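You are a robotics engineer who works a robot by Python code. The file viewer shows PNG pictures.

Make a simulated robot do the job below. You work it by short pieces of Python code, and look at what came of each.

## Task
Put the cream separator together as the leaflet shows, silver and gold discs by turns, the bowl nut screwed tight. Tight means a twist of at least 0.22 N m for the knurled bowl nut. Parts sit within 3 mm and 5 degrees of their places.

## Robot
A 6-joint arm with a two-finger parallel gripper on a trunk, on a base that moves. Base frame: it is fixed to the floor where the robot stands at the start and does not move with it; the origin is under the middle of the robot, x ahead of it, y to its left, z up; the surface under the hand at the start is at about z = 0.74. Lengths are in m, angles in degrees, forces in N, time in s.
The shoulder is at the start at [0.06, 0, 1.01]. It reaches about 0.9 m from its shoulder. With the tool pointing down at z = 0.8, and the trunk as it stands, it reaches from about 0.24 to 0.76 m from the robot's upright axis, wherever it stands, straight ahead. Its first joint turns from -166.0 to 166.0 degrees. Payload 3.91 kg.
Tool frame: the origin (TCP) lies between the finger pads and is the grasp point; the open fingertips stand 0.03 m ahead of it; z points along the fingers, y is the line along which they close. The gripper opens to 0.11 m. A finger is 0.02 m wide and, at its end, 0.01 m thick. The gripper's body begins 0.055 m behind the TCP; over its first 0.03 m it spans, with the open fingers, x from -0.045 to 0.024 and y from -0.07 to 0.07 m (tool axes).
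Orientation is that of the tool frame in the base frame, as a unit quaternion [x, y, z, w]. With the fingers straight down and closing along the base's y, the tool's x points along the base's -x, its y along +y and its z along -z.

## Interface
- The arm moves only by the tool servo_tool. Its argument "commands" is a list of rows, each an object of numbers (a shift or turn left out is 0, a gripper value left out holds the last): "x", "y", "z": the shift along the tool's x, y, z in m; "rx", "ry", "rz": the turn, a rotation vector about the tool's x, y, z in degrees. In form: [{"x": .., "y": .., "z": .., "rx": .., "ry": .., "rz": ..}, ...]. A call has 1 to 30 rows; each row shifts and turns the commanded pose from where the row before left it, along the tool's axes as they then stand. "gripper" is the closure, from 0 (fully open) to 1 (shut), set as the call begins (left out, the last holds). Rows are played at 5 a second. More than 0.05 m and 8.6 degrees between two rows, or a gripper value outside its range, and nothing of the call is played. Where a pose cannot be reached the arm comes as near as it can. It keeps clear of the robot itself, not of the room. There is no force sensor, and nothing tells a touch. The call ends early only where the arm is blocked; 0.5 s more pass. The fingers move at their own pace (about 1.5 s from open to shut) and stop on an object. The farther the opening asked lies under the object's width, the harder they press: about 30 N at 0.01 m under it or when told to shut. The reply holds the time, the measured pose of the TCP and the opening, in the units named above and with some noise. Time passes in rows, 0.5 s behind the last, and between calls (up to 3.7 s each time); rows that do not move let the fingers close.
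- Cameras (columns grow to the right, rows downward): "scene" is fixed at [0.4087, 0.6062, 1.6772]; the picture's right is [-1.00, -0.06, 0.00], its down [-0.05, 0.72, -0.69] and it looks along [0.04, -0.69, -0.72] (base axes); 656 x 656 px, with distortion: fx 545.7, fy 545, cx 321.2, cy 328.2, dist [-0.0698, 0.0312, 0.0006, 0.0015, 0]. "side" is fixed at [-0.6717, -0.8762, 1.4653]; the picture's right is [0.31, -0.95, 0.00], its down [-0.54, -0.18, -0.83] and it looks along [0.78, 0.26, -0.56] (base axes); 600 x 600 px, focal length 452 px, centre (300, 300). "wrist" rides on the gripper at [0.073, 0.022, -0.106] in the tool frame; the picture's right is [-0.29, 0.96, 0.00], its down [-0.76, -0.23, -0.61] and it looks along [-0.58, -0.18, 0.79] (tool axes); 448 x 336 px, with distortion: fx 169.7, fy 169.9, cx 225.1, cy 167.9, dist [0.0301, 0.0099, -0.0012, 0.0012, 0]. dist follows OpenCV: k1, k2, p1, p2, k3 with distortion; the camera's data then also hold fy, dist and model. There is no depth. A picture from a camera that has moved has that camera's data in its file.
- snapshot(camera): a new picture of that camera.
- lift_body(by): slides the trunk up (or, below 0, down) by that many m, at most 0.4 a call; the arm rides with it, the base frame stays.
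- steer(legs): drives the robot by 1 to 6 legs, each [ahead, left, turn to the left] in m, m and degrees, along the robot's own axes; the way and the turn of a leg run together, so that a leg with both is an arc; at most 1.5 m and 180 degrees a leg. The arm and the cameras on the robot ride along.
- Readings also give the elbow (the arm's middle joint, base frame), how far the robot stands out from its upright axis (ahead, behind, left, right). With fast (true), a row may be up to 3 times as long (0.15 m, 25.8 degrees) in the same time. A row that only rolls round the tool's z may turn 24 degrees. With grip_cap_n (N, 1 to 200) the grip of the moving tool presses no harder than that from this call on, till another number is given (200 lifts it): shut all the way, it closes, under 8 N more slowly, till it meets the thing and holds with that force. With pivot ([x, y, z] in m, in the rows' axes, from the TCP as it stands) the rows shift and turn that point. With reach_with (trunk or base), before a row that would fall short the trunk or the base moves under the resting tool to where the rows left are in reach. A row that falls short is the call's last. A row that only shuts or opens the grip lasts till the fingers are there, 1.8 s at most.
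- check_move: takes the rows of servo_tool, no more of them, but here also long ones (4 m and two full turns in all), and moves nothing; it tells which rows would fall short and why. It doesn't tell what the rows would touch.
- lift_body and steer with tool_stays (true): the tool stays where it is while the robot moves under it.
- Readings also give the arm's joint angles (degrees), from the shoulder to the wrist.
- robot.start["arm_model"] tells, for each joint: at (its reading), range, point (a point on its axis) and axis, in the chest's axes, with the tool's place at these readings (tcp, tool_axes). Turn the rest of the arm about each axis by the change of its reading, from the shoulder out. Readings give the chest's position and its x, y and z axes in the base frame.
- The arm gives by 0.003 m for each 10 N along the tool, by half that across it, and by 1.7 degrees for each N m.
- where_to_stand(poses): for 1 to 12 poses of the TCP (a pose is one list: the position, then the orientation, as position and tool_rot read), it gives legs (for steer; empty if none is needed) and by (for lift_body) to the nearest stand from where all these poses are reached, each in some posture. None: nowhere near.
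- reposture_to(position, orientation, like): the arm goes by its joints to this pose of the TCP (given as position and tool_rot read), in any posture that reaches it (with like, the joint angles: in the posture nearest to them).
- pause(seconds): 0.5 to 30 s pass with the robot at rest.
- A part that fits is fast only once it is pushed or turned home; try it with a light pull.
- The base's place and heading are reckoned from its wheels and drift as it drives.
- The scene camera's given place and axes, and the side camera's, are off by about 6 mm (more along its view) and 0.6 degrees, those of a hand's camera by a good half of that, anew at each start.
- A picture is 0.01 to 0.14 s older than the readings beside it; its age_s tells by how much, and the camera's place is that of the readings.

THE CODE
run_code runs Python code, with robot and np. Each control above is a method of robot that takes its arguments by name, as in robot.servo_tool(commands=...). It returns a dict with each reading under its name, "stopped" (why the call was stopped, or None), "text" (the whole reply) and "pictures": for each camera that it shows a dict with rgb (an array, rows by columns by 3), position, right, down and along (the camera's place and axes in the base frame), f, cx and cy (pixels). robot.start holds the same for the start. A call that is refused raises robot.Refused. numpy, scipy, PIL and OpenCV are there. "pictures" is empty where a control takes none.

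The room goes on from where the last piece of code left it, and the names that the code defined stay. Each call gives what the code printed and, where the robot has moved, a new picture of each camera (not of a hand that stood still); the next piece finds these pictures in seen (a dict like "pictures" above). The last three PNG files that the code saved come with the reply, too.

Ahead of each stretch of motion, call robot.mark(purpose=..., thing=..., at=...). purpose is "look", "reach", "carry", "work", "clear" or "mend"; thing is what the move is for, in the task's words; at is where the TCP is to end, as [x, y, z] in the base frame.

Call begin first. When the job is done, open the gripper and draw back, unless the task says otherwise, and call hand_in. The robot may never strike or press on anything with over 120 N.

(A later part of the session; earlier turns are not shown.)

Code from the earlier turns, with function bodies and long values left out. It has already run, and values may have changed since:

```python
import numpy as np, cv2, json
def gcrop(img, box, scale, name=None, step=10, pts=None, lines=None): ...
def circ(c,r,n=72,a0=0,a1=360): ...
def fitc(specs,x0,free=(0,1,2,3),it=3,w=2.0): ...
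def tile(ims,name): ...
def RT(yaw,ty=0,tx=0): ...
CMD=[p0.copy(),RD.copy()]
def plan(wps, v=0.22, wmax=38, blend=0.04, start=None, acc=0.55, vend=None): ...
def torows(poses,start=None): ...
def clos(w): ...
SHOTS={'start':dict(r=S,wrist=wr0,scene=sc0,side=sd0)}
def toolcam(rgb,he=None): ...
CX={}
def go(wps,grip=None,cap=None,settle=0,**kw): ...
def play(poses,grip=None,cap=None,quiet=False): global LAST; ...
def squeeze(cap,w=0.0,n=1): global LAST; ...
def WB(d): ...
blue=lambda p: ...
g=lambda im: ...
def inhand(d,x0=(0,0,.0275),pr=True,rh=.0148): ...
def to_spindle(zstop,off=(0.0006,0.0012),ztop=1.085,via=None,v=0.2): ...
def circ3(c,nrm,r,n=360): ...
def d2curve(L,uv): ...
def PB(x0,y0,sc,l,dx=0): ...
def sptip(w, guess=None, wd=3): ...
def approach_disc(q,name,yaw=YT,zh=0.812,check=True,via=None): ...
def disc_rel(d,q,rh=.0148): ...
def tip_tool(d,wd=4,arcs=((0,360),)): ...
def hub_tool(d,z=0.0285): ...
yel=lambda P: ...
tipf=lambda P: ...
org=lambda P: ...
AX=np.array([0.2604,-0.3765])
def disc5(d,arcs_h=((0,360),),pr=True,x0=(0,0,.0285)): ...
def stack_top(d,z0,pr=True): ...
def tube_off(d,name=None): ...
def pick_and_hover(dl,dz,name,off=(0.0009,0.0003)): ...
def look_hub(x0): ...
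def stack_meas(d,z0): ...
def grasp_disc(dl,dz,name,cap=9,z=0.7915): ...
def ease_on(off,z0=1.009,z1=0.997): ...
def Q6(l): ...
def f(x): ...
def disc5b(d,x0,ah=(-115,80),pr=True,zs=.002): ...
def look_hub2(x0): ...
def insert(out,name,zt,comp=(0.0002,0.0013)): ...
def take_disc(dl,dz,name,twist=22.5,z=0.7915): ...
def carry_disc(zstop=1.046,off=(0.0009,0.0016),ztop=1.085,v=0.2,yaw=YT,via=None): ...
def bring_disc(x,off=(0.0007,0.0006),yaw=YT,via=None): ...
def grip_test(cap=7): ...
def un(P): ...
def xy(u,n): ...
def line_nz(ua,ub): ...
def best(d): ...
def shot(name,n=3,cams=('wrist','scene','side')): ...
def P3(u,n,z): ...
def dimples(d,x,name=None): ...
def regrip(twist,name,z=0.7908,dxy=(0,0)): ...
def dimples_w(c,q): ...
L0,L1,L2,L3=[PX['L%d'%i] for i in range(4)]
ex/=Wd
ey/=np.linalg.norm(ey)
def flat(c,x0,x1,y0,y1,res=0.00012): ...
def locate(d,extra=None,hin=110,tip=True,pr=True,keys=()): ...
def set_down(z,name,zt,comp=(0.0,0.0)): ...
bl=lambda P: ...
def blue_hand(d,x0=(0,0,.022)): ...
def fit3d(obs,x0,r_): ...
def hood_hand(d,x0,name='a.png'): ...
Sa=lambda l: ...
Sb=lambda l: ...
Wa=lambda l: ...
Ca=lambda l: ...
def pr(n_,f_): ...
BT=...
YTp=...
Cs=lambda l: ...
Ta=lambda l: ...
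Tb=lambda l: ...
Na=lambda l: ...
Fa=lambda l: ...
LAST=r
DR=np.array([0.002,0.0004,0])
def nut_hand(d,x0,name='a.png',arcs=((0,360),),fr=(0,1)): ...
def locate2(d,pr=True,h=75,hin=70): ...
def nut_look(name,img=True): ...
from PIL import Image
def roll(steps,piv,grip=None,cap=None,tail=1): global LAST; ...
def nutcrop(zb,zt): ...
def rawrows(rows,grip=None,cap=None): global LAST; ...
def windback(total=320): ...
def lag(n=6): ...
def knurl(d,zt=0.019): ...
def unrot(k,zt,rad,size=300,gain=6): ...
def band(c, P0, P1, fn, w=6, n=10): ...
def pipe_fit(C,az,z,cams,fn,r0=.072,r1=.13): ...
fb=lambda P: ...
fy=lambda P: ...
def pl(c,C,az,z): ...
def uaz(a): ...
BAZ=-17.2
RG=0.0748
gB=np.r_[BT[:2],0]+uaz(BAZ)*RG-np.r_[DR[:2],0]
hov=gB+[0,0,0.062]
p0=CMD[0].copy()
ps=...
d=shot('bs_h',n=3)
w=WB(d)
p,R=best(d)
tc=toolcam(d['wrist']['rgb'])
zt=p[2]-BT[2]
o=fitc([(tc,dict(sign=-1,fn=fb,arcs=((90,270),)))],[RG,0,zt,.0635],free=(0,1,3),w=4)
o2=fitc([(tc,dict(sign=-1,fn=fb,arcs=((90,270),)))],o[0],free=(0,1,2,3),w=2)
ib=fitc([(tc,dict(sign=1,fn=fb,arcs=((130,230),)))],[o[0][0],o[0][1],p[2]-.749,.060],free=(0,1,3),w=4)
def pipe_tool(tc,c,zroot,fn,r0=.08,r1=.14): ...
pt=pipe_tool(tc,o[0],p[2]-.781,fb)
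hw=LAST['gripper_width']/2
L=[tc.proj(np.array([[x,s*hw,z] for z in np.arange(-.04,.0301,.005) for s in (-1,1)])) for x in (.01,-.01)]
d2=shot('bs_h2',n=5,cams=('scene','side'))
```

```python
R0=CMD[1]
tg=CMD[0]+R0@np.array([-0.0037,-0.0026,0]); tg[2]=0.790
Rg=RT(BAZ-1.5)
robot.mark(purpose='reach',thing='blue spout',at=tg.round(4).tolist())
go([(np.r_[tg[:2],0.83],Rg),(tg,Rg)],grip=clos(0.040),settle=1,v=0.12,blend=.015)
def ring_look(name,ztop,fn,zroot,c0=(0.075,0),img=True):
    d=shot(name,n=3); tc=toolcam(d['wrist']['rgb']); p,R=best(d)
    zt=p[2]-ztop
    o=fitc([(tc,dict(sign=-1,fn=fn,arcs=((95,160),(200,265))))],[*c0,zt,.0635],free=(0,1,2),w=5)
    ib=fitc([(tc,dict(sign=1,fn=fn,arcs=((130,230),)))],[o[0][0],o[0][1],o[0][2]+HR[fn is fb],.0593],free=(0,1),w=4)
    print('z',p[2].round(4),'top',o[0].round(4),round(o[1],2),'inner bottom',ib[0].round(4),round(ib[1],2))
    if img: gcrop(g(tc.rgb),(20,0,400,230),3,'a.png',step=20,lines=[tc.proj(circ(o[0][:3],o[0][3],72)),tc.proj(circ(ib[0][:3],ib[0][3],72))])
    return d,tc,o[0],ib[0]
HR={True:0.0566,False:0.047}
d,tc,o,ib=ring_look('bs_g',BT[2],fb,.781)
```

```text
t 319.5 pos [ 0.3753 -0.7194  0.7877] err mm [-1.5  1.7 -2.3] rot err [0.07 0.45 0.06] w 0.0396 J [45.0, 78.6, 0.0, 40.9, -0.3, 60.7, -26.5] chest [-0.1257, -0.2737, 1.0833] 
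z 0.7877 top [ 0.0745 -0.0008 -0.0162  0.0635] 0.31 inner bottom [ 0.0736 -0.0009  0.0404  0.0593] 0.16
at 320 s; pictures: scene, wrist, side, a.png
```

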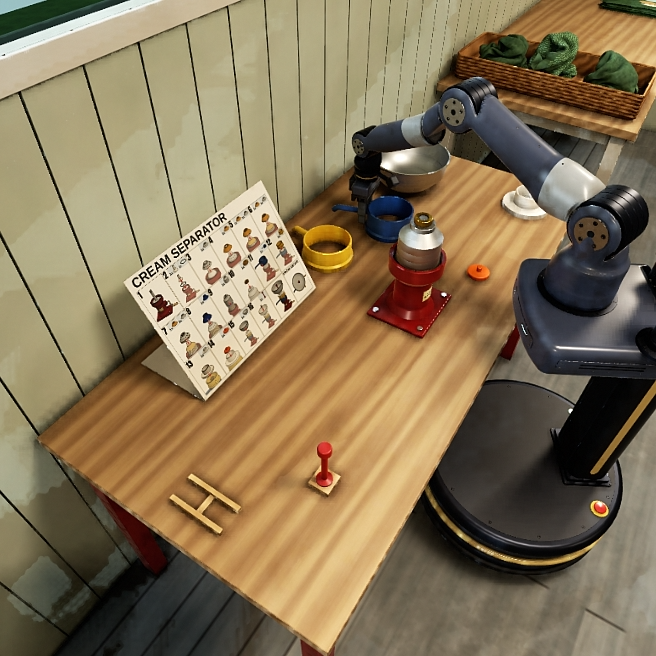

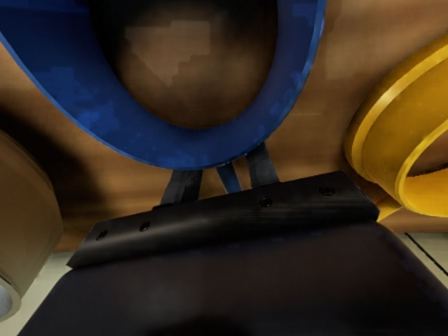

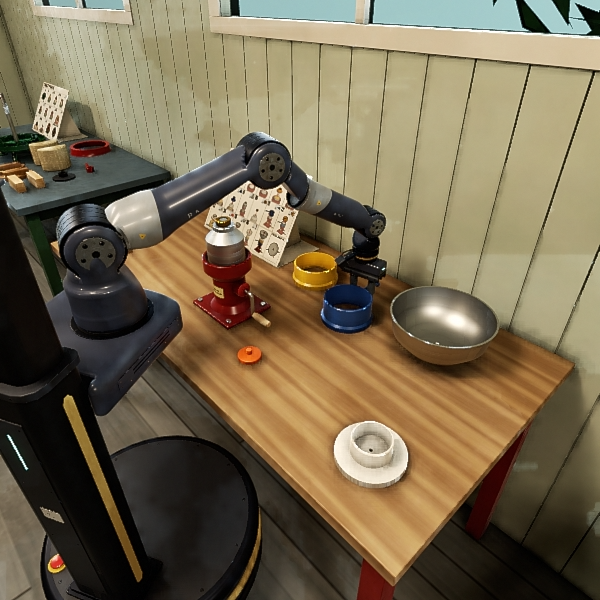

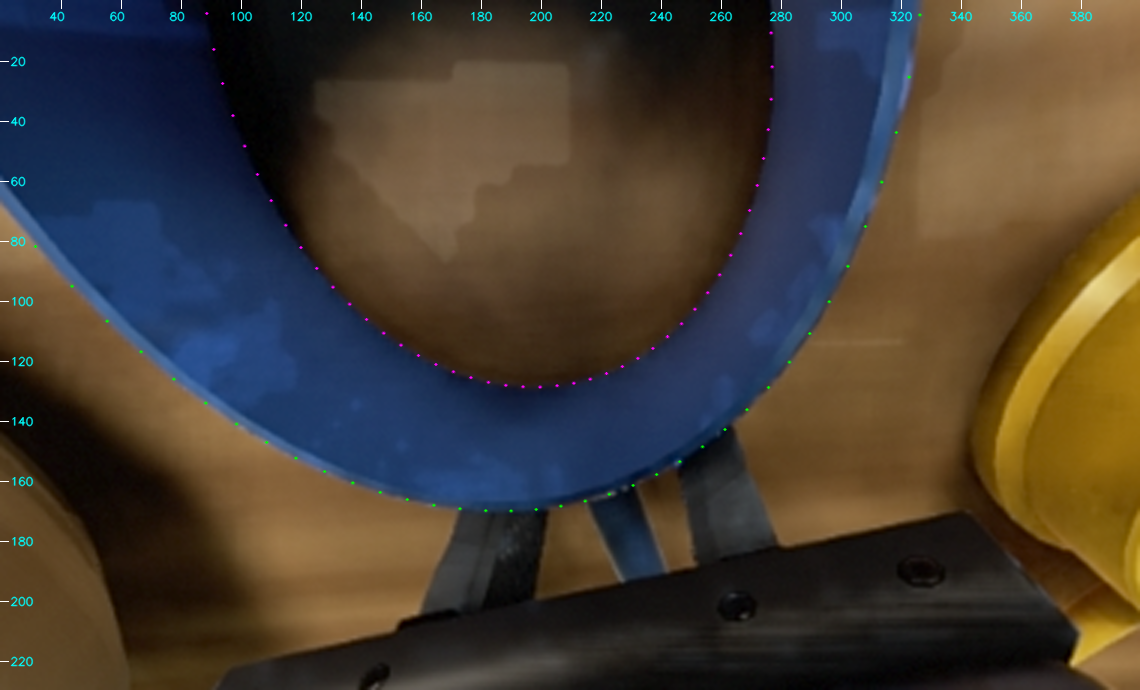

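```python
robot.mark(purpose='carry',thing='blue spout',at=[0.272,-0.303,0.94])
squeeze(200)
d,tc,o,ib=ring_look('bs_c',BT[2],fb,.781,img=False)
if LAST['gripper_width']>0.008:
    go([(CMD[0]+[0,0,.05],None)],v=0.12,settle=0)
    d,tc,o,ib=ring_look('bs_l',BT[2]+.05,fb,.781)
```

```text
t 320.3 pos [ 0.3749 -0.7191  0.788 ] err mm [-1.9  2.  -2. ] rot err [0.06 0.34 0.17] w 0.0154 J [44.9, 78.5, 0.0, 41.0, -0.3, 60.8, -26.5] chest [-0.1257, -0.2737, 1.0833] 
z 0.7881 top [ 0.0741 -0.0005 -0.0165  0.0635] 0.32 inner bottom [ 0.0731 -0.0007  0.0401  0.0593] 0.11
t 321.3 pos [ 0.3773 -0.7209  0.8385] err mm [ 0.5  0.2 -1.5] rot err [0.17 0.32 0.17] w 0.0153 J [45.0, 73.3, 0.0, 42.1, -0.2, 64.7, -26.6] chest [-0.1257, -0.2737, 1.0833] 
z 0.8394 top [ 0.0743 -0.0005 -0.0169  0.0635] 0.22 inner bottom [ 0.0731 -0.0006  0.0397  0.0593] 0.1
at 321 s; pictures: scene, wrist, side, a.png
```

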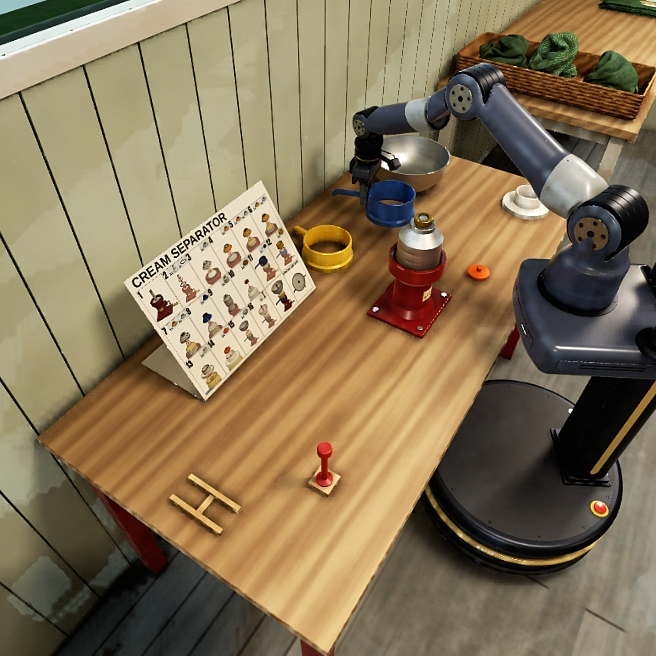

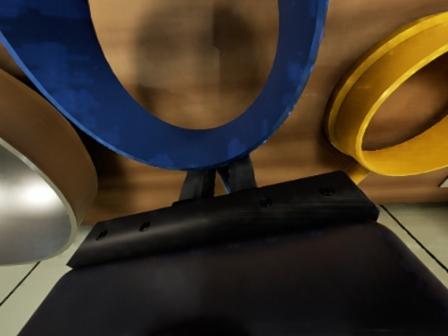

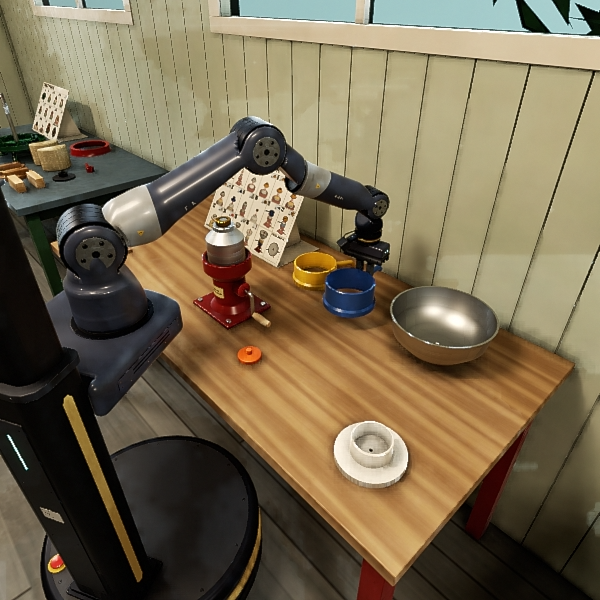

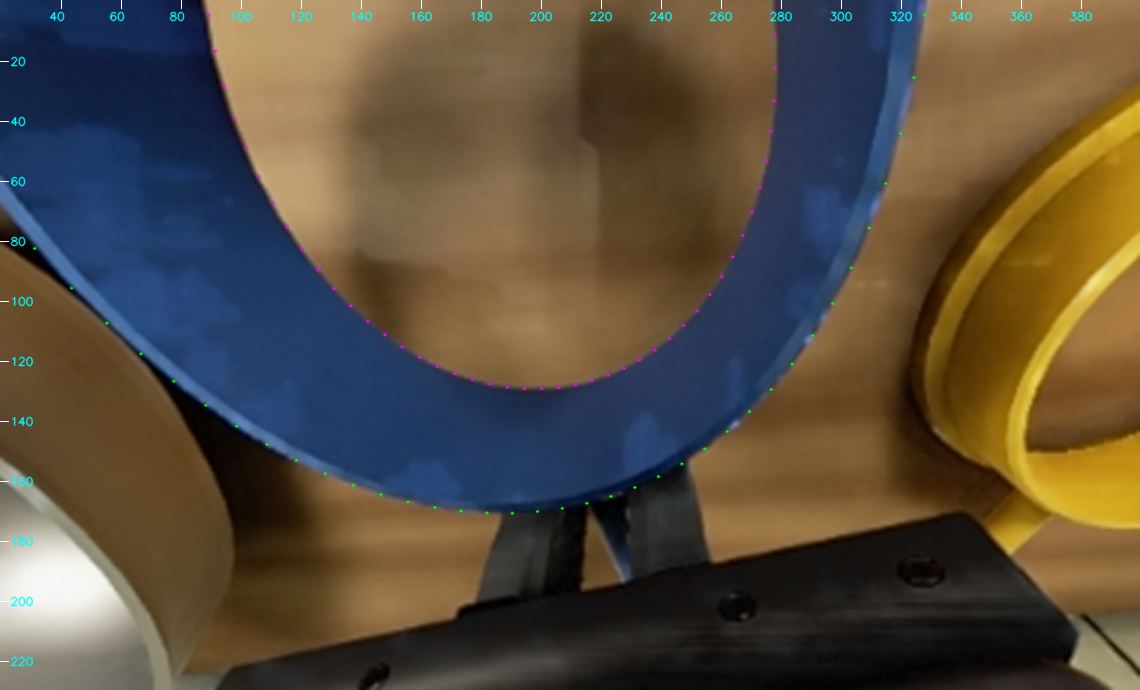

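```python
def oplan(off,wps,**kw):
    # path for a point 'off' (tool frame) of the held thing
    off=np.array(off,float)
    ps=plan(wps,start=(CMD[0]+CMD[1]@off,CMD[1]),**kw)
    out=[(q-Q@off,Q) for q,Q in ps]
    rows=torows(out); m=max(np.linalg.norm([w['x'],w['y'],w['z']]) for w in rows); a=max(np.linalg.norm([w['rx'],w['ry'],w['rz']]) for w in rows)
    print('rows',len(rows),'max step',round(m,4),round(a,1))
    return out
AXc=AX[:2]-DR[:2]
OFFB=np.array([0.0731,-0.0006,0.050])
c0=CMD[0]+CMD[1]@OFFB
ps=oplan(OFFB,[(np.r_[c0[:2]*.85+AXc*.15,.95],RT(0)),(np.r_[c0[:2]*.5+AXc*.5,1.035],RT(40)),(np.r_[AXc,1.035],RT(80.8)),(np.r_[AXc,.915],RT(80.8))],v=0.19,wmax=38,blend=.04,vend=(.1,.06))
print(np.array([np.r_[np.linalg.norm((q+Q@OFFB)[:2]-AXc),(q+Q@OFFB)[2]] for q,Q in ps]).round(3).tolist())
print(robot.check_move(commands=torows(ps[:30]))['text'][:200])
```

```text
rows 21 max step 0.0396 7.6
[[0.319, 0.809], [0.309, 0.844], [0.298, 0.88], [0.287, 0.916], [0.273, 0.946], [0.253, 0.967], [0.232, 0.983], [0.21, 0.999], [0.189, 1.015], [0.166, 1.029], [0.139, 1.035], [0.109, 1.035], [0.079, 1.035], [0.049, 1.035], [0.02, 1.033], [0.003, 1.017], [0.0, 0.985], [0.0, 0.964], [0.0, 0.944], [0.0, 0.924], [0.0, 0.915]]
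every row is in reach
at 321 s; pictures: scene, wrist, side
```

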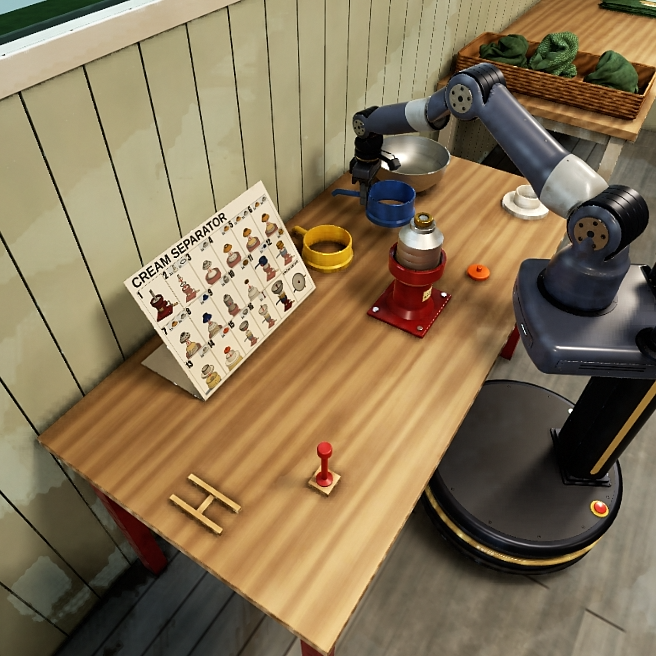

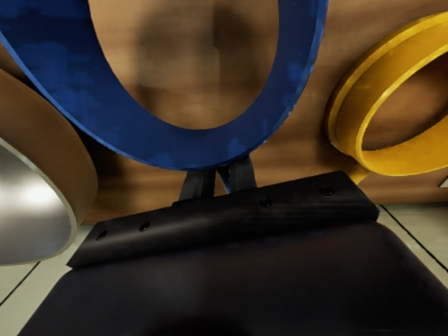

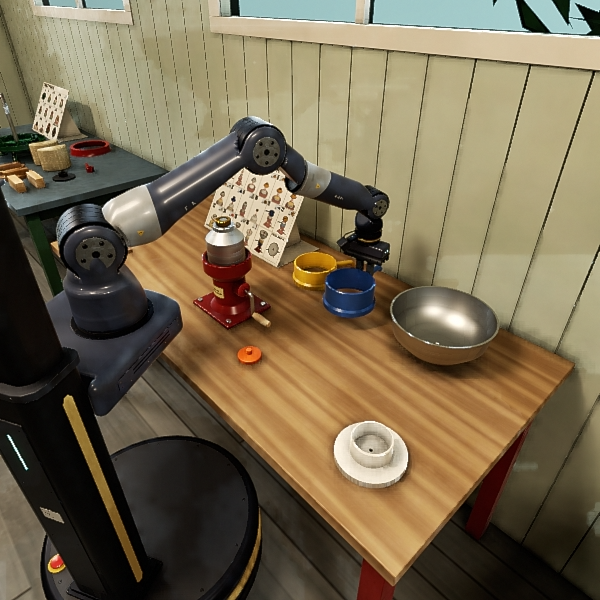

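```python
robot.mark(purpose='carry',thing='blue spout',at=(ps[-1][0]-[0,0,.025]).round(4).tolist())
play(ps+[ps[-1]])
d=shot('bs_p',n=3); tc=toolcam(d['wrist']['rgb']); p,R=best(d)
A=R.T@(np.r_[AX[:2],.9528]-p); N=R.T@(np.r_[AX[:2],1.0001]-p); print(A,N)
gcrop(g(tc.rgb),(20,0,400,230),3,'a.png',step=20,lines=[tc.proj(circ(A,.048,72)),tc.proj(circ(N,.0092,36)),tc.proj(circ([.0743,-.0005,-.0169],.0635,72)),tc.proj(circ(N+[0,0,.012],.0268,36))]);
```

```text
t 326.8 pos [ 0.2691 -0.3037  0.9645] err mm [-0.4  0.9 -0.5] rot err [0.34 0.14 0.12] w 0.0153 J [5.4, 24.0, 0.0, 110.7, 0.3, 45.5, -86.8] chest [-0.1266, -0.2719, 1.0825] 
[ 0.07308383 -0.00033298  0.01158198] [ 0.07292116 -0.00013235 -0.03571731]
at 327 s; pictures: scene, wrist, side, a.png
```

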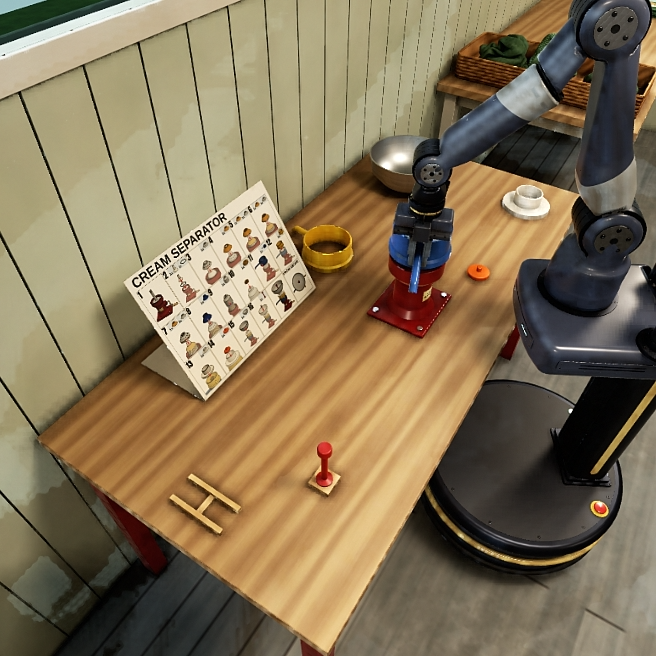

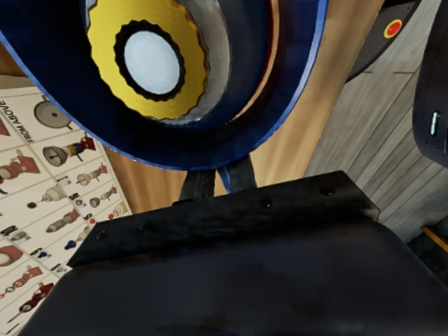

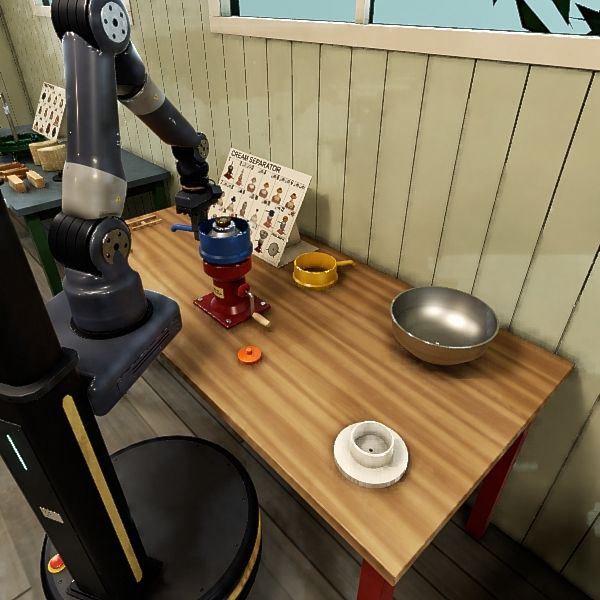

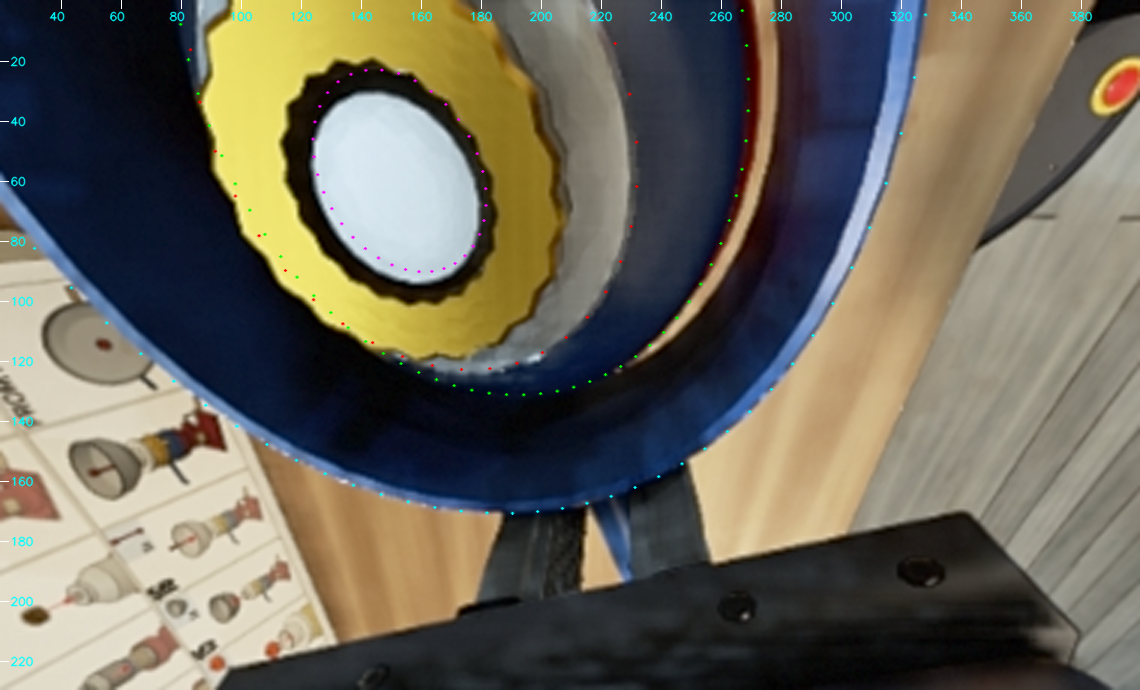

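```python
def axis_look(tc,p,R,pr=True):
    N=R.T@(np.r_[AX[:2],1.0001]-p)
    s=fitc([(tc,dict(sign=-1,fn=lambda P:P[:,2]))],[N[0]-.001,N[1],N[2],.009],free=(0,1,3),w=8)
    s=fitc([(tc,dict(sign=-1,fn=lambda P:P[:,2]))],s[0],free=(0,1,3),w=3)
    if pr: print('spindle',s[0].round(4),round(s[1],2))
    return s[0]
s=axis_look(tc,p,R)
nk=fitc([(tc,dict(sign=-1,fn=lambda P:P[:,0],arcs=((70,175),)))],[s[0],s[1],s[2]+.0125,.0268],free=(0,1),w=4); print('neck',nk[0].round(4),nk[1])
H=R.T@(np.r_[AX[:2],.8995]-p)
ho=fitc([(tc,dict(sign=1,fn=lambda P:P[:,1],arcs=((85,150),)))],[*H,.063],free=(3,),w=4); print('housing outer',ho[0].round(4),ho[1])
ib=fitc([(tc,dict(sign=-1,fn=lambda P:P[:,0],arcs=((85,150),)))],[.0731,-.0006,.0397,.0593],free=(3,),w=3); print('ring inner',ib[0].round(4),ib[1])
sh=fitc([(tc,dict(sign=-1,fn=lambda P:P[:,2]-P[:,0],arcs=((85,145),)))],[*A,.048],free=(3,),w=3); print('shoulder',sh[0].round(4),sh[1])
o=fitc([(tc,dict(sign=-1,fn=fb,arcs=((95,160),(200,265))))],[.0743,-.0005,-.0169,.0635],free=(0,1,2),w=3); print('ring top',o[0].round(4),o[1])
gcrop(g(g(tc.rgb)),(70,0,300,150),5,'a.png',step=20,lines=[tc.proj(circ(q[:3],q[3],72)) for q in (s,nk[0],ho[0],ib[0],sh[0])]);
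print([ (k,v.round(4)) for k,v in CX.items() if k in('hin','hout','sptop')], CX.keys())
```

```text
spindle [ 0.0717 -0.0014 -0.0357  0.0089] 0.15
neck [ 0.0724 -0.0014 -0.0232  0.0268] 0.39648643837679276
housing outer [ 0.0733 -0.0006  0.0649  0.0622] 0.606967586018956
ring inner [ 0.0731 -0.0006  0.0397  0.0597] 0.2186340436938738
shoulder [ 0.0731 -0.0003  0.0116  0.0477] 0.5032376139551157
ring top [ 0.0741 -0.0004 -0.0165  0.0635] 0.23667228666159845
[('hin', array([ 0.2602, -0.3766,  0.9001,  0.0566])), ('sptop', array([ 0.2605, -0.3764,  1.0002,  0.0091]))] dict_keys(['ring_o', 'ring_i', 'g1_h', 'g2_h', 'g3_h', 's1_h', 's3_h', 'plat', 'hin', 'flange', 'sptop', 'g4_h', 's2_h', 's4_h', 'dmouth', 'drim', 's2_c', 's3_c'])
at 327 s; pictures: a.png
```

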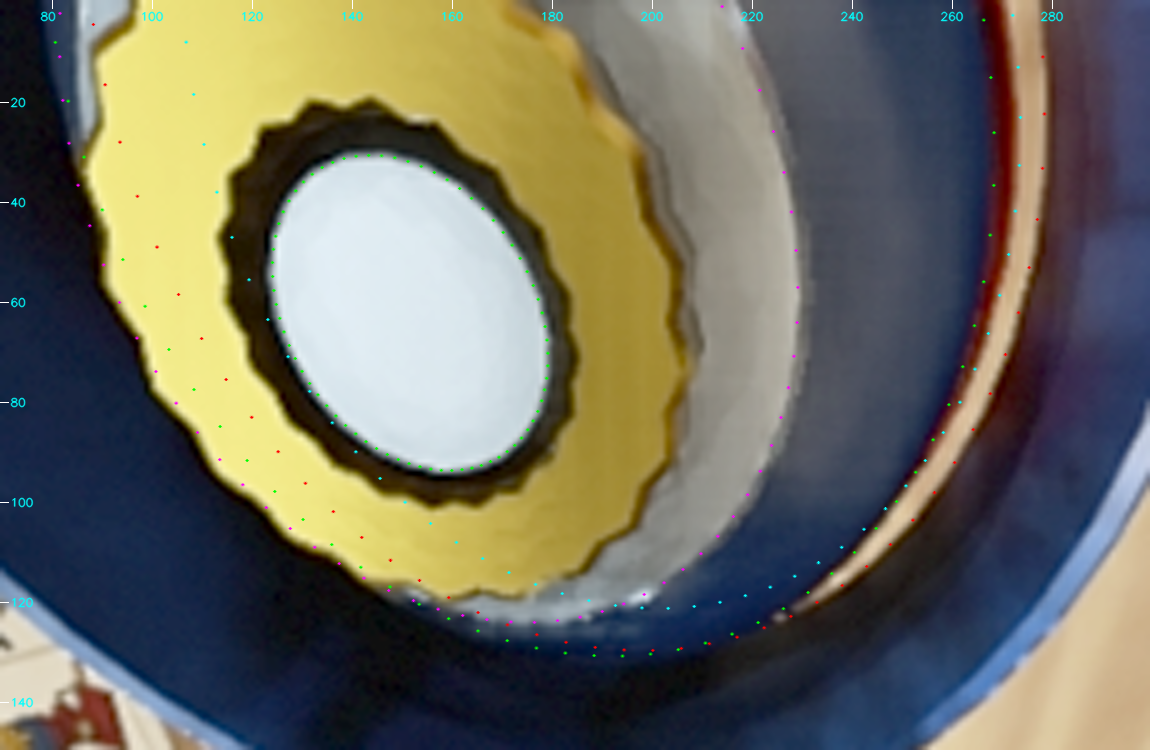

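```python
R0=CMD[1]
t1=CMD[0]+R0@np.array([-0.0009,-0.0011,0])
go([(np.r_[t1[:2],0.956],None),(np.r_[t1[:2],0.9455],None)],v=0.04,blend=.004,settle=1)
def seat_look(name,fn=fb,c0=(.0741,-.0004,-.0165)):
    d=shot(name,n=3); tc=toolcam(d['wrist']['rgb']); p,R=best(d)
    s=axis_look(tc,p,R)
    o=fitc([(tc,dict(sign=-1,fn=fn,arcs=((95,160),(200,265))))],[*c0,.0635],free=(0,1,2),w=4); print('z',p[2].round(4),'ring top',o[0].round(4),round(o[1],2),'world z',(p[2]-o[0][2]).round(4))
    return d,tc,o[0],s
d,tc,o,s=seat_look('bs_p2')
```

```text
t 327.7 pos [ 0.2695 -0.3049  0.9462] err mm [-1.2 -1.   0.7] rot err [0.26 0.22 0.12] w 0.0153 J [5.3, 26.8, 0.0, 111.4, 0.3, 42.1, -86.7] chest [-0.1265, -0.2719, 1.0825] 
spindle [ 0.0721 -0.0001 -0.0543  0.0088] 0.16
z 0.946 ring top [ 0.0741 -0.0004 -0.0165  0.0635] 0.24 world z 0.9625
at 328 s; pictures: scene, wrist, side
```

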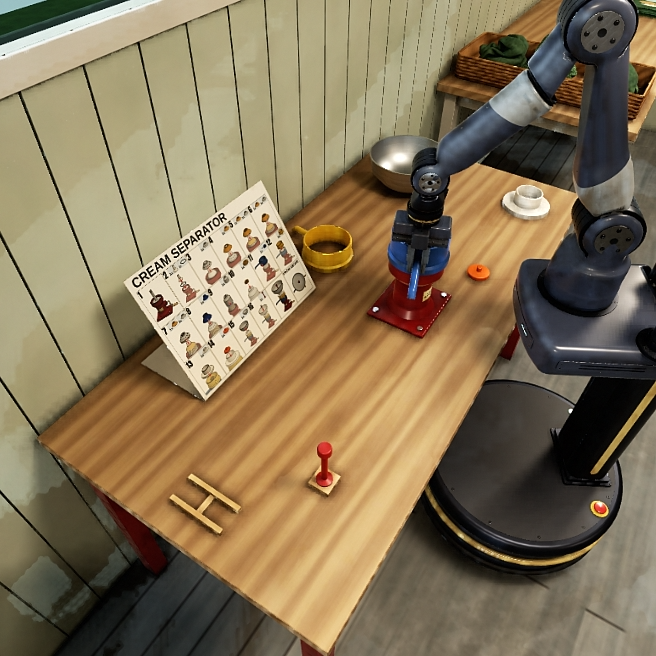

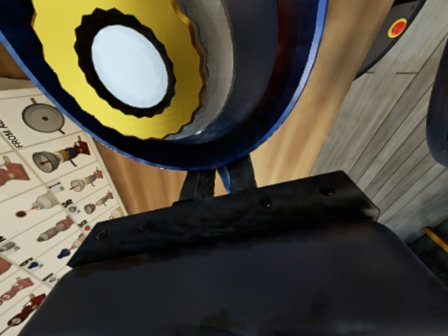

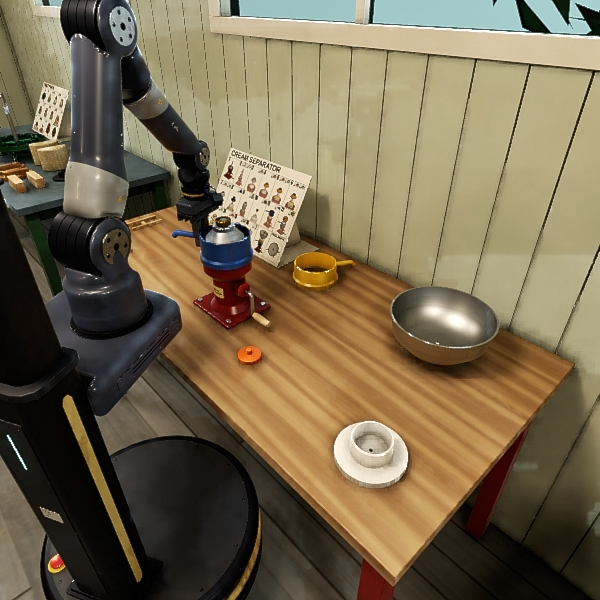

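```python
go([(np.r_[CMD[0][:2],0.9375],None)],v=0.025,settle=1)
d,tc,o,s=seat_look('bs_p3')
```

```text
t 328.4 pos [ 0.2698 -0.3034  0.9393] err mm [-0.9  0.5  1.8] rot err [0.01 0.16 0.12] w 0.0154 J [5.2, 27.8, 0.0, 111.6, 0.0, 40.7, -86.4] chest [-0.1267, -0.2717, 1.0826] 
spindle [ 0.0731  0.0003 -0.0609  0.0088] 0.2
z 0.9392 ring top [ 0.0745 -0.0004 -0.0174  0.0635] 0.28 world z 0.9565
at 328 s; pictures: scene, wrist, side
```

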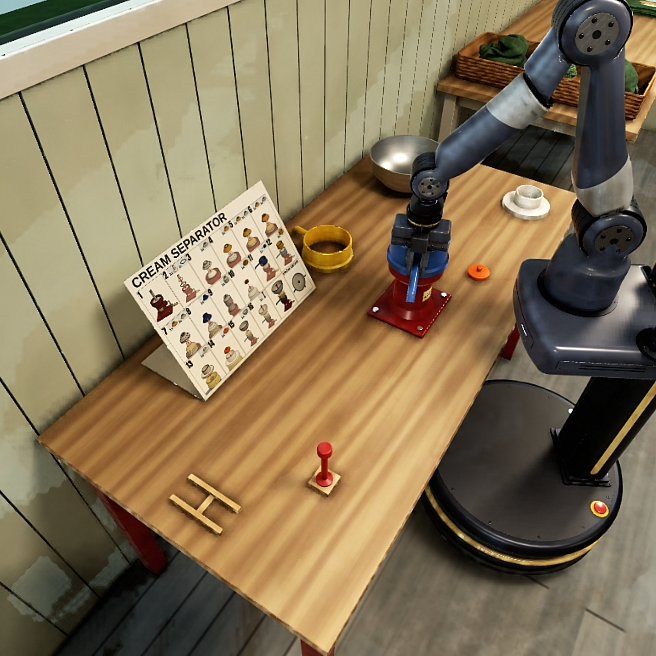

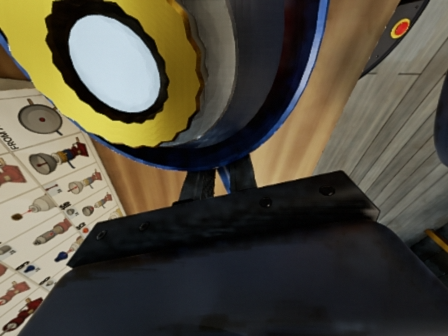

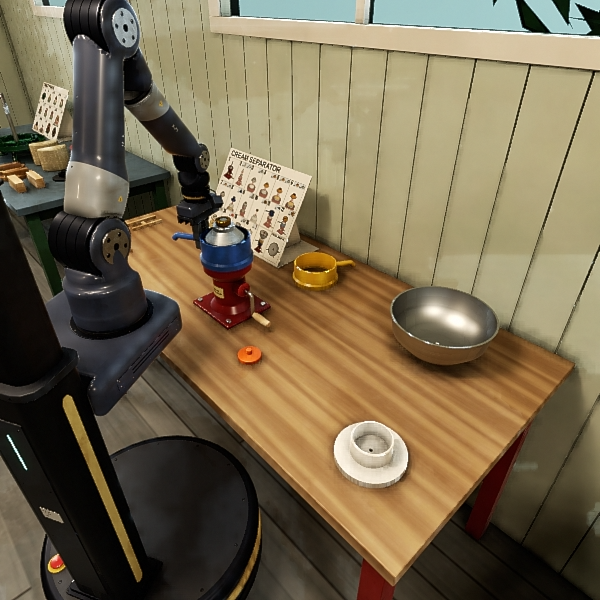

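```python
print(L2,ex,ey)
w=WB(SHOTS['nut_l'])
a=flat(w,-0.05,0.47,-0.32,0.32,res=0.0006)
Image.fromarray(g(a)).save('a.png')
```

```text
[ 0.49538233 -0.42630586  0.74043887] [-0.4845292  -0.87472686 -0.00918537] [-0.42726437  0.245807   -0.8700713 ]
at 328 s; pictures: a.png
```

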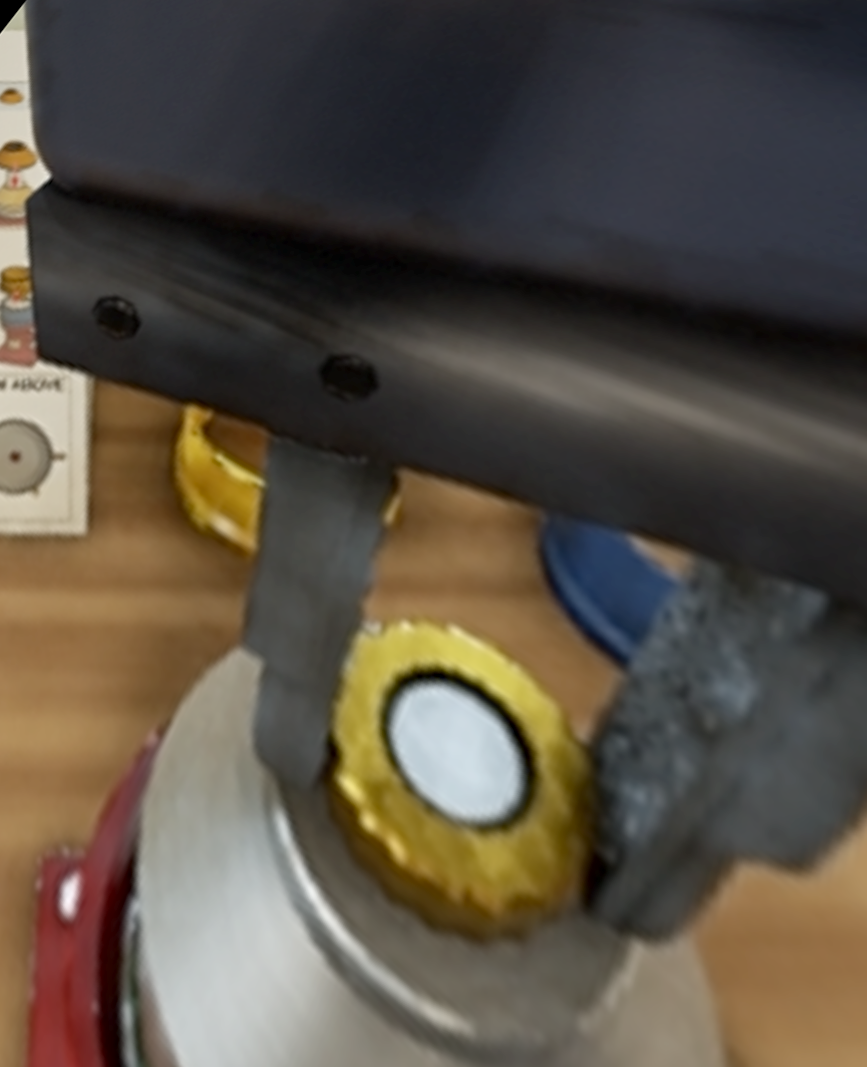

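```python
d=shot('bs_p4',n=10,cams=('wrist',))
w=WB(d)
Image.fromarray(g(flat(w,-0.36,0.01,-0.20,0.005,res=0.0003))).save('a.png')
w2=WB(SHOTS['nut_m'])
tile([g(flat(w,-0.09,0.005,-0.10,0.0,res=0.00016)),g(flat(w2,-0.09,0.005,-0.10,0.0,res=0.00016))],'b.png')
```

```text
at 328 s; pictures: a.png, b.png
```

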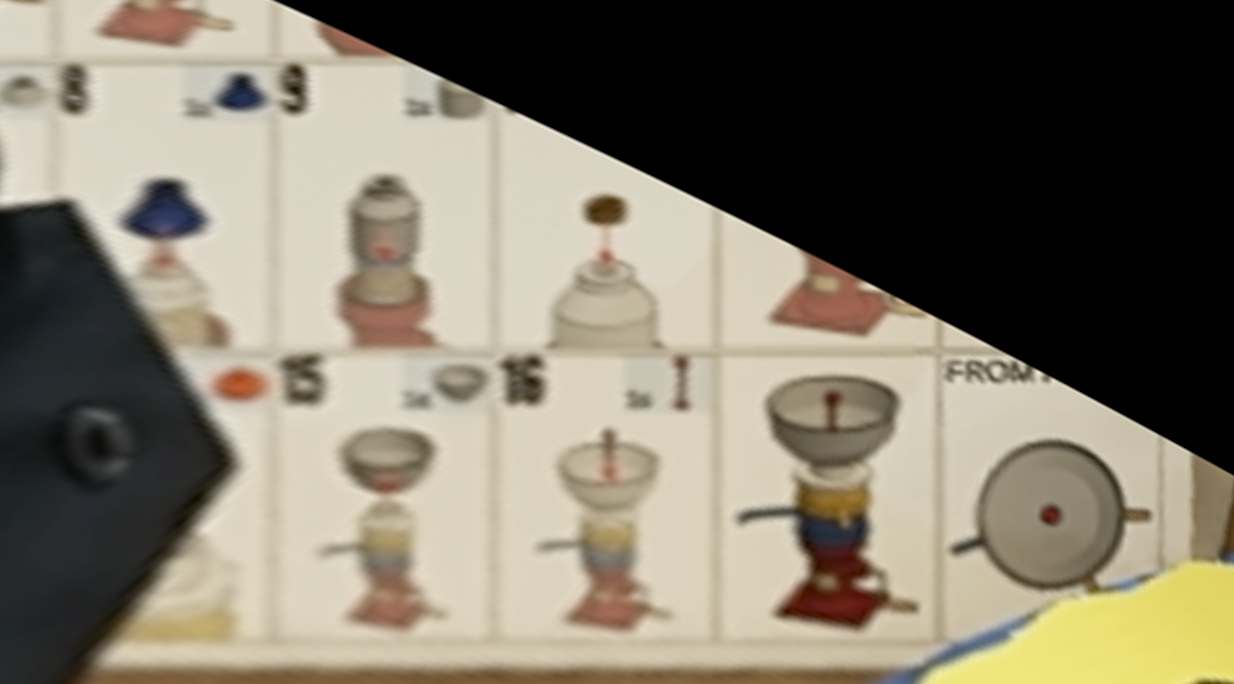

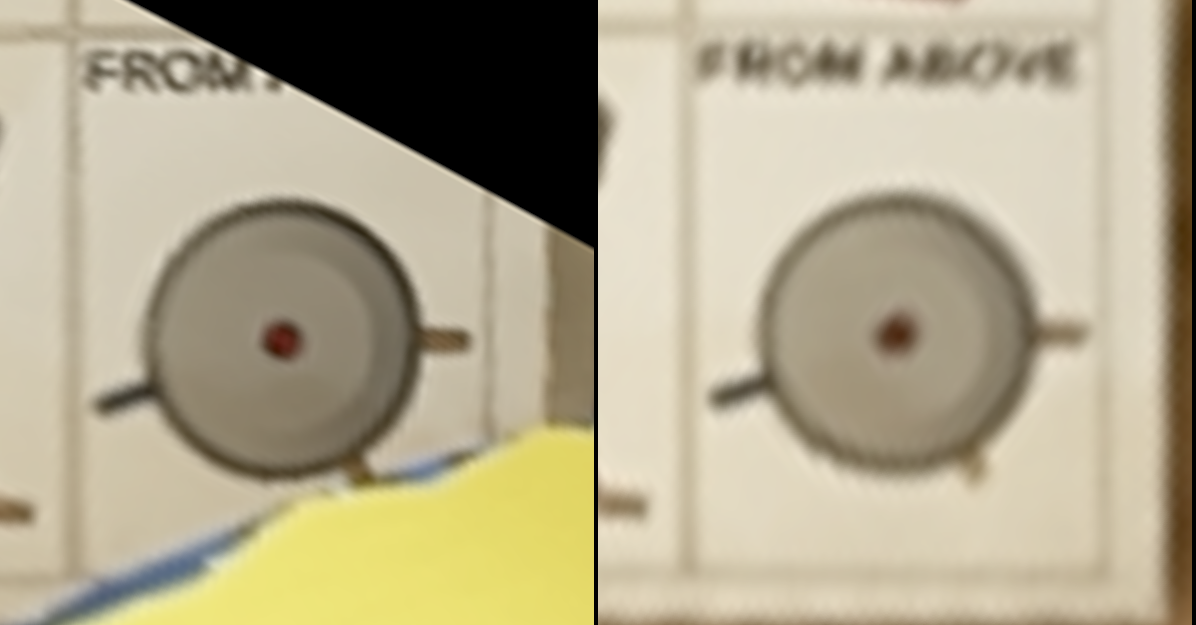

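```python
YAZ=-43.6
gY=np.r_[YTp[:2],0]+uaz(YAZ)*0.0755+[0.0003,-0.0012,0]; gY[2]=0.789
hov=gY+[0,0,0.055]
robot.mark(purpose='clear',thing='blue spout',at=(CMD[0]+[0,0,.1]).round(4).tolist())
rawrows([dict(rz=0.)],grip=clos(0.042))
p0=CMD[0].copy()
ps=plan([(p0+[0,0,.07],None),(p0+[0.03,-.01,.125],RT(65)),(np.array([.43,-.51,1.06]),RT(-10)),(hov+[-.01,0,.08],RT(YAZ)),(hov,RT(YAZ))],v=0.24,wmax=41,blend=.04)
print(len(ps),robot.check_move(commands=torows(ps[:30]))['text'][:200])
robot.mark(purpose='reach',thing='yellow spout',at=gY.round(4).tolist())
play(ps+[ps[-1]])
d=shot('ys_h',n=3); p,R=best(d)
tc=toolcam(d['wrist']['rgb']); zt=p[2]-YTp[2]
o=fitc([(tc,dict(sign=-1,fn=fy,arcs=((90,270),)))],[RG,0,zt,.0635],free=(0,1,3),w=6)
print(o[0].round(4),o[1])
ib=fitc([(tc,dict(sign=1,fn=fy,arcs=((130,230),)))],[o[0][0],o[0][1],p[2]-.749,.0593],free=(0,1,3),w=4)
print(ib[0].round(4),ib[1])
pt=pipe_tool(tc,o[0],p[2]-.7715,fy,r0=.08,r1=.125)
print('world centre',(p+R@o[0][:3]).round(4),p-CMD[0])
gcrop(g(tc.rgb),(80,0,360,200),4,'a.png',step=20,lines=[tc.proj(circ(o[0][:3],o[0][3],72)),tc.proj(pt[:,:3]),tc.proj(circ(ib[0][:3],ib[0][3],72))]);
```

```text
t 329.2 pos [ 0.2705 -0.3049  0.9386] err mm [-0.2 -1.   1.1] rot err [-0.06  0.25  0.12] w 0.0425 J [5.1, 27.9, 0.0, 111.7, 0.0, 40.5, -86.3] chest [-0.1266, -0.2719, 1.0825] 
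21 every row is in reach
t 334.5 pos [ 0.5286 -0.608   0.8437] err mm [ 0.8  1.4 -0.3] rot err [0.09 0.21 0.06] w 0.0425 J [29.2, 84.6, 0.0, 17.1, 0.0, 78.5, 14.2] chest [-0.1251, -0.2734, 1.0824] 
[ 0.0735 -0.0016  0.0473  0.0623] 0.45415129608245164
[ 0.0744 -0.0019  0.0943  0.0596] 0.29609304691683647
pipe angle in tool [0.7 0.7 0.8 0.7 0.6] y [-2.6 -2.8 -3.  -3.  -2.9] diam 0.0128
world centre [ 0.4761 -0.558   0.7963] [ 0.00289839  0.00189641 -0.00066059]
at 335 s; pictures: scene, wrist, side, a.png
```

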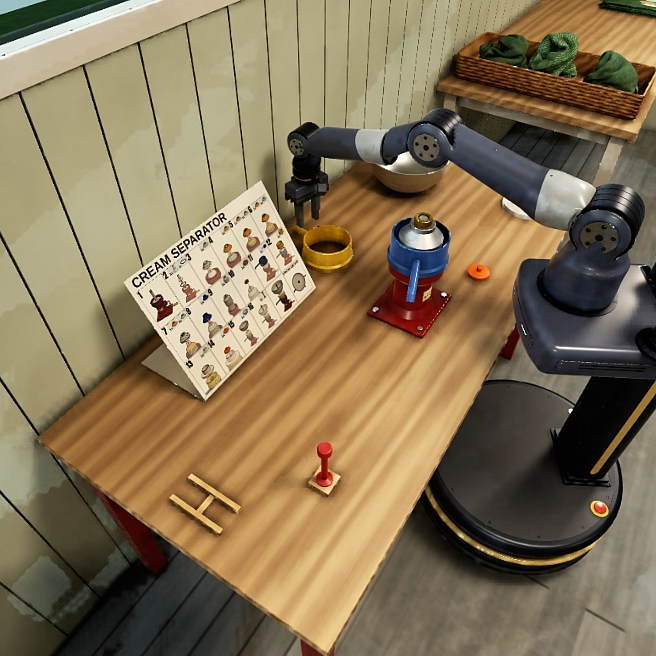

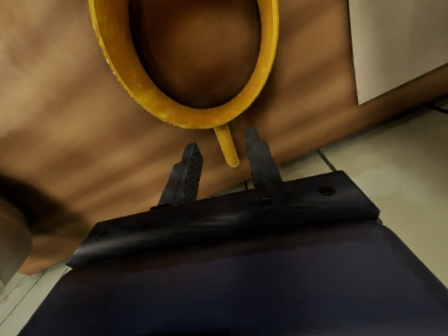

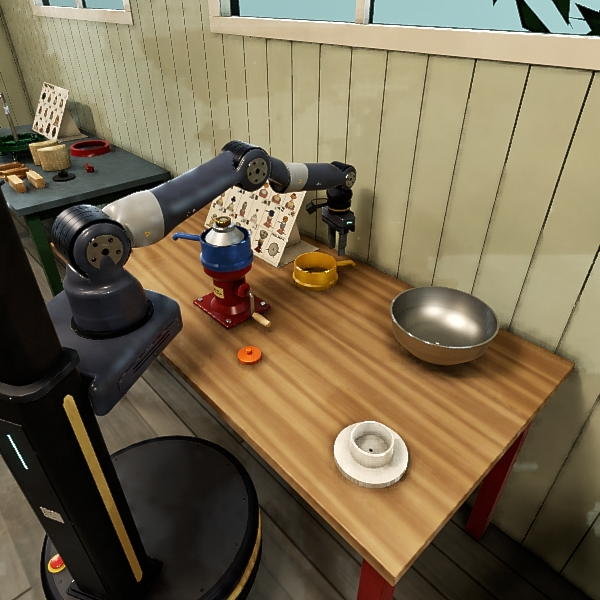

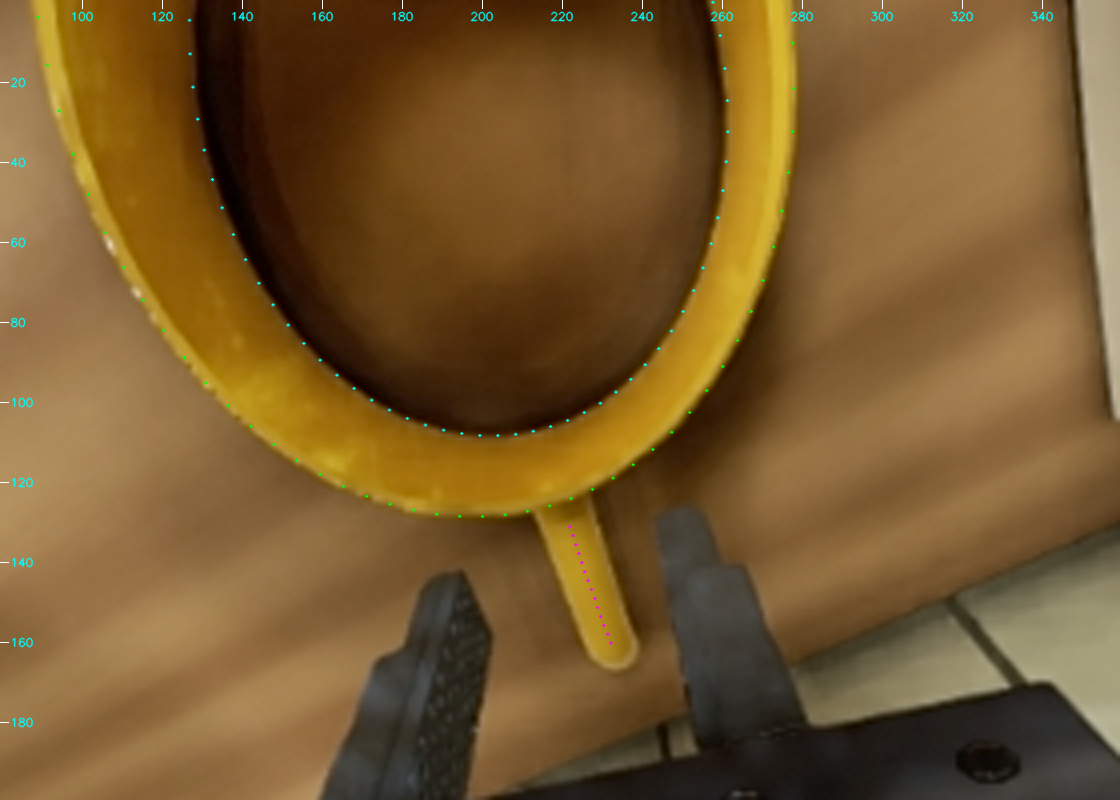

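```python
print(LAST['elbow'],LAST['chest position'],LAST['joint angles'])
am=robot.start['arm_model']; print(am)
R0=CMD[1]
cy=np.array([0.0743,-0.0017]); an=np.radians(.7)
tg=CMD[0]+R0@np.r_[cy-0.0756*np.array([np.cos(an),np.sin(an)]),0]; tg[2]=0.7895
Rg=RT(YAZ-0.7)
ps=plan([(np.r_[tg[:2],0.825],Rg),(tg,Rg)],v=0.12,blend=.015)
print(robot.check_move(commands=torows(ps))['text'][:400])
```

```text
[0.2449, -0.4487, 1.1474] [-0.1251, -0.2734, 1.0824] [29.2, 84.6, 0.0, 17.1, 0.0, 78.5, 14.2]
{'at': [61.4, 9.41, 0.0, 81.67, 0.0, 88.92, -61.4], 'range': [[-164.0, 164.0], [-84.0, 118.0], [0.0, 0.0], [2.0, 152.0], [-164.0, 164.0], [-115.0, 115.0], [-172.0, 172.0]], 'point': [[0.06, 0.0001, -0.1655], [0.06, 0.0001, 0.0002], [0.0685, -0.0155, 0.1079], [0.0743, -0.0261, 0.3642], [0.1255, -0.12, 0.3322], [0.2348, -0.3206, 0.3279], [0.2348, -0.3206, 0.2579]], 'axis': [[0.0, -0.0001, -1.0], [0.878, 0.4787, 0.0], [0.0, 0.0, 0.0], [0.878, 0.4787, 0.0], [0.4786, -0.8778, -0.0188], [0.878, 0.4787, -0.0001], [-0.0001, -0.0001, -1.0]], 'slides': [False, False, False, False, False, False, False], 'tcp': [0.2348, -0.3206, 0.1229], 'tool_axes': [[-1.0, 0.0, 0.0001], [0.0, 1.0, -0.0001], [-0.0001, -0.0001, -1.0]]}
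every row is in reach
at 335 s; pictures: scene, wrist, side
```

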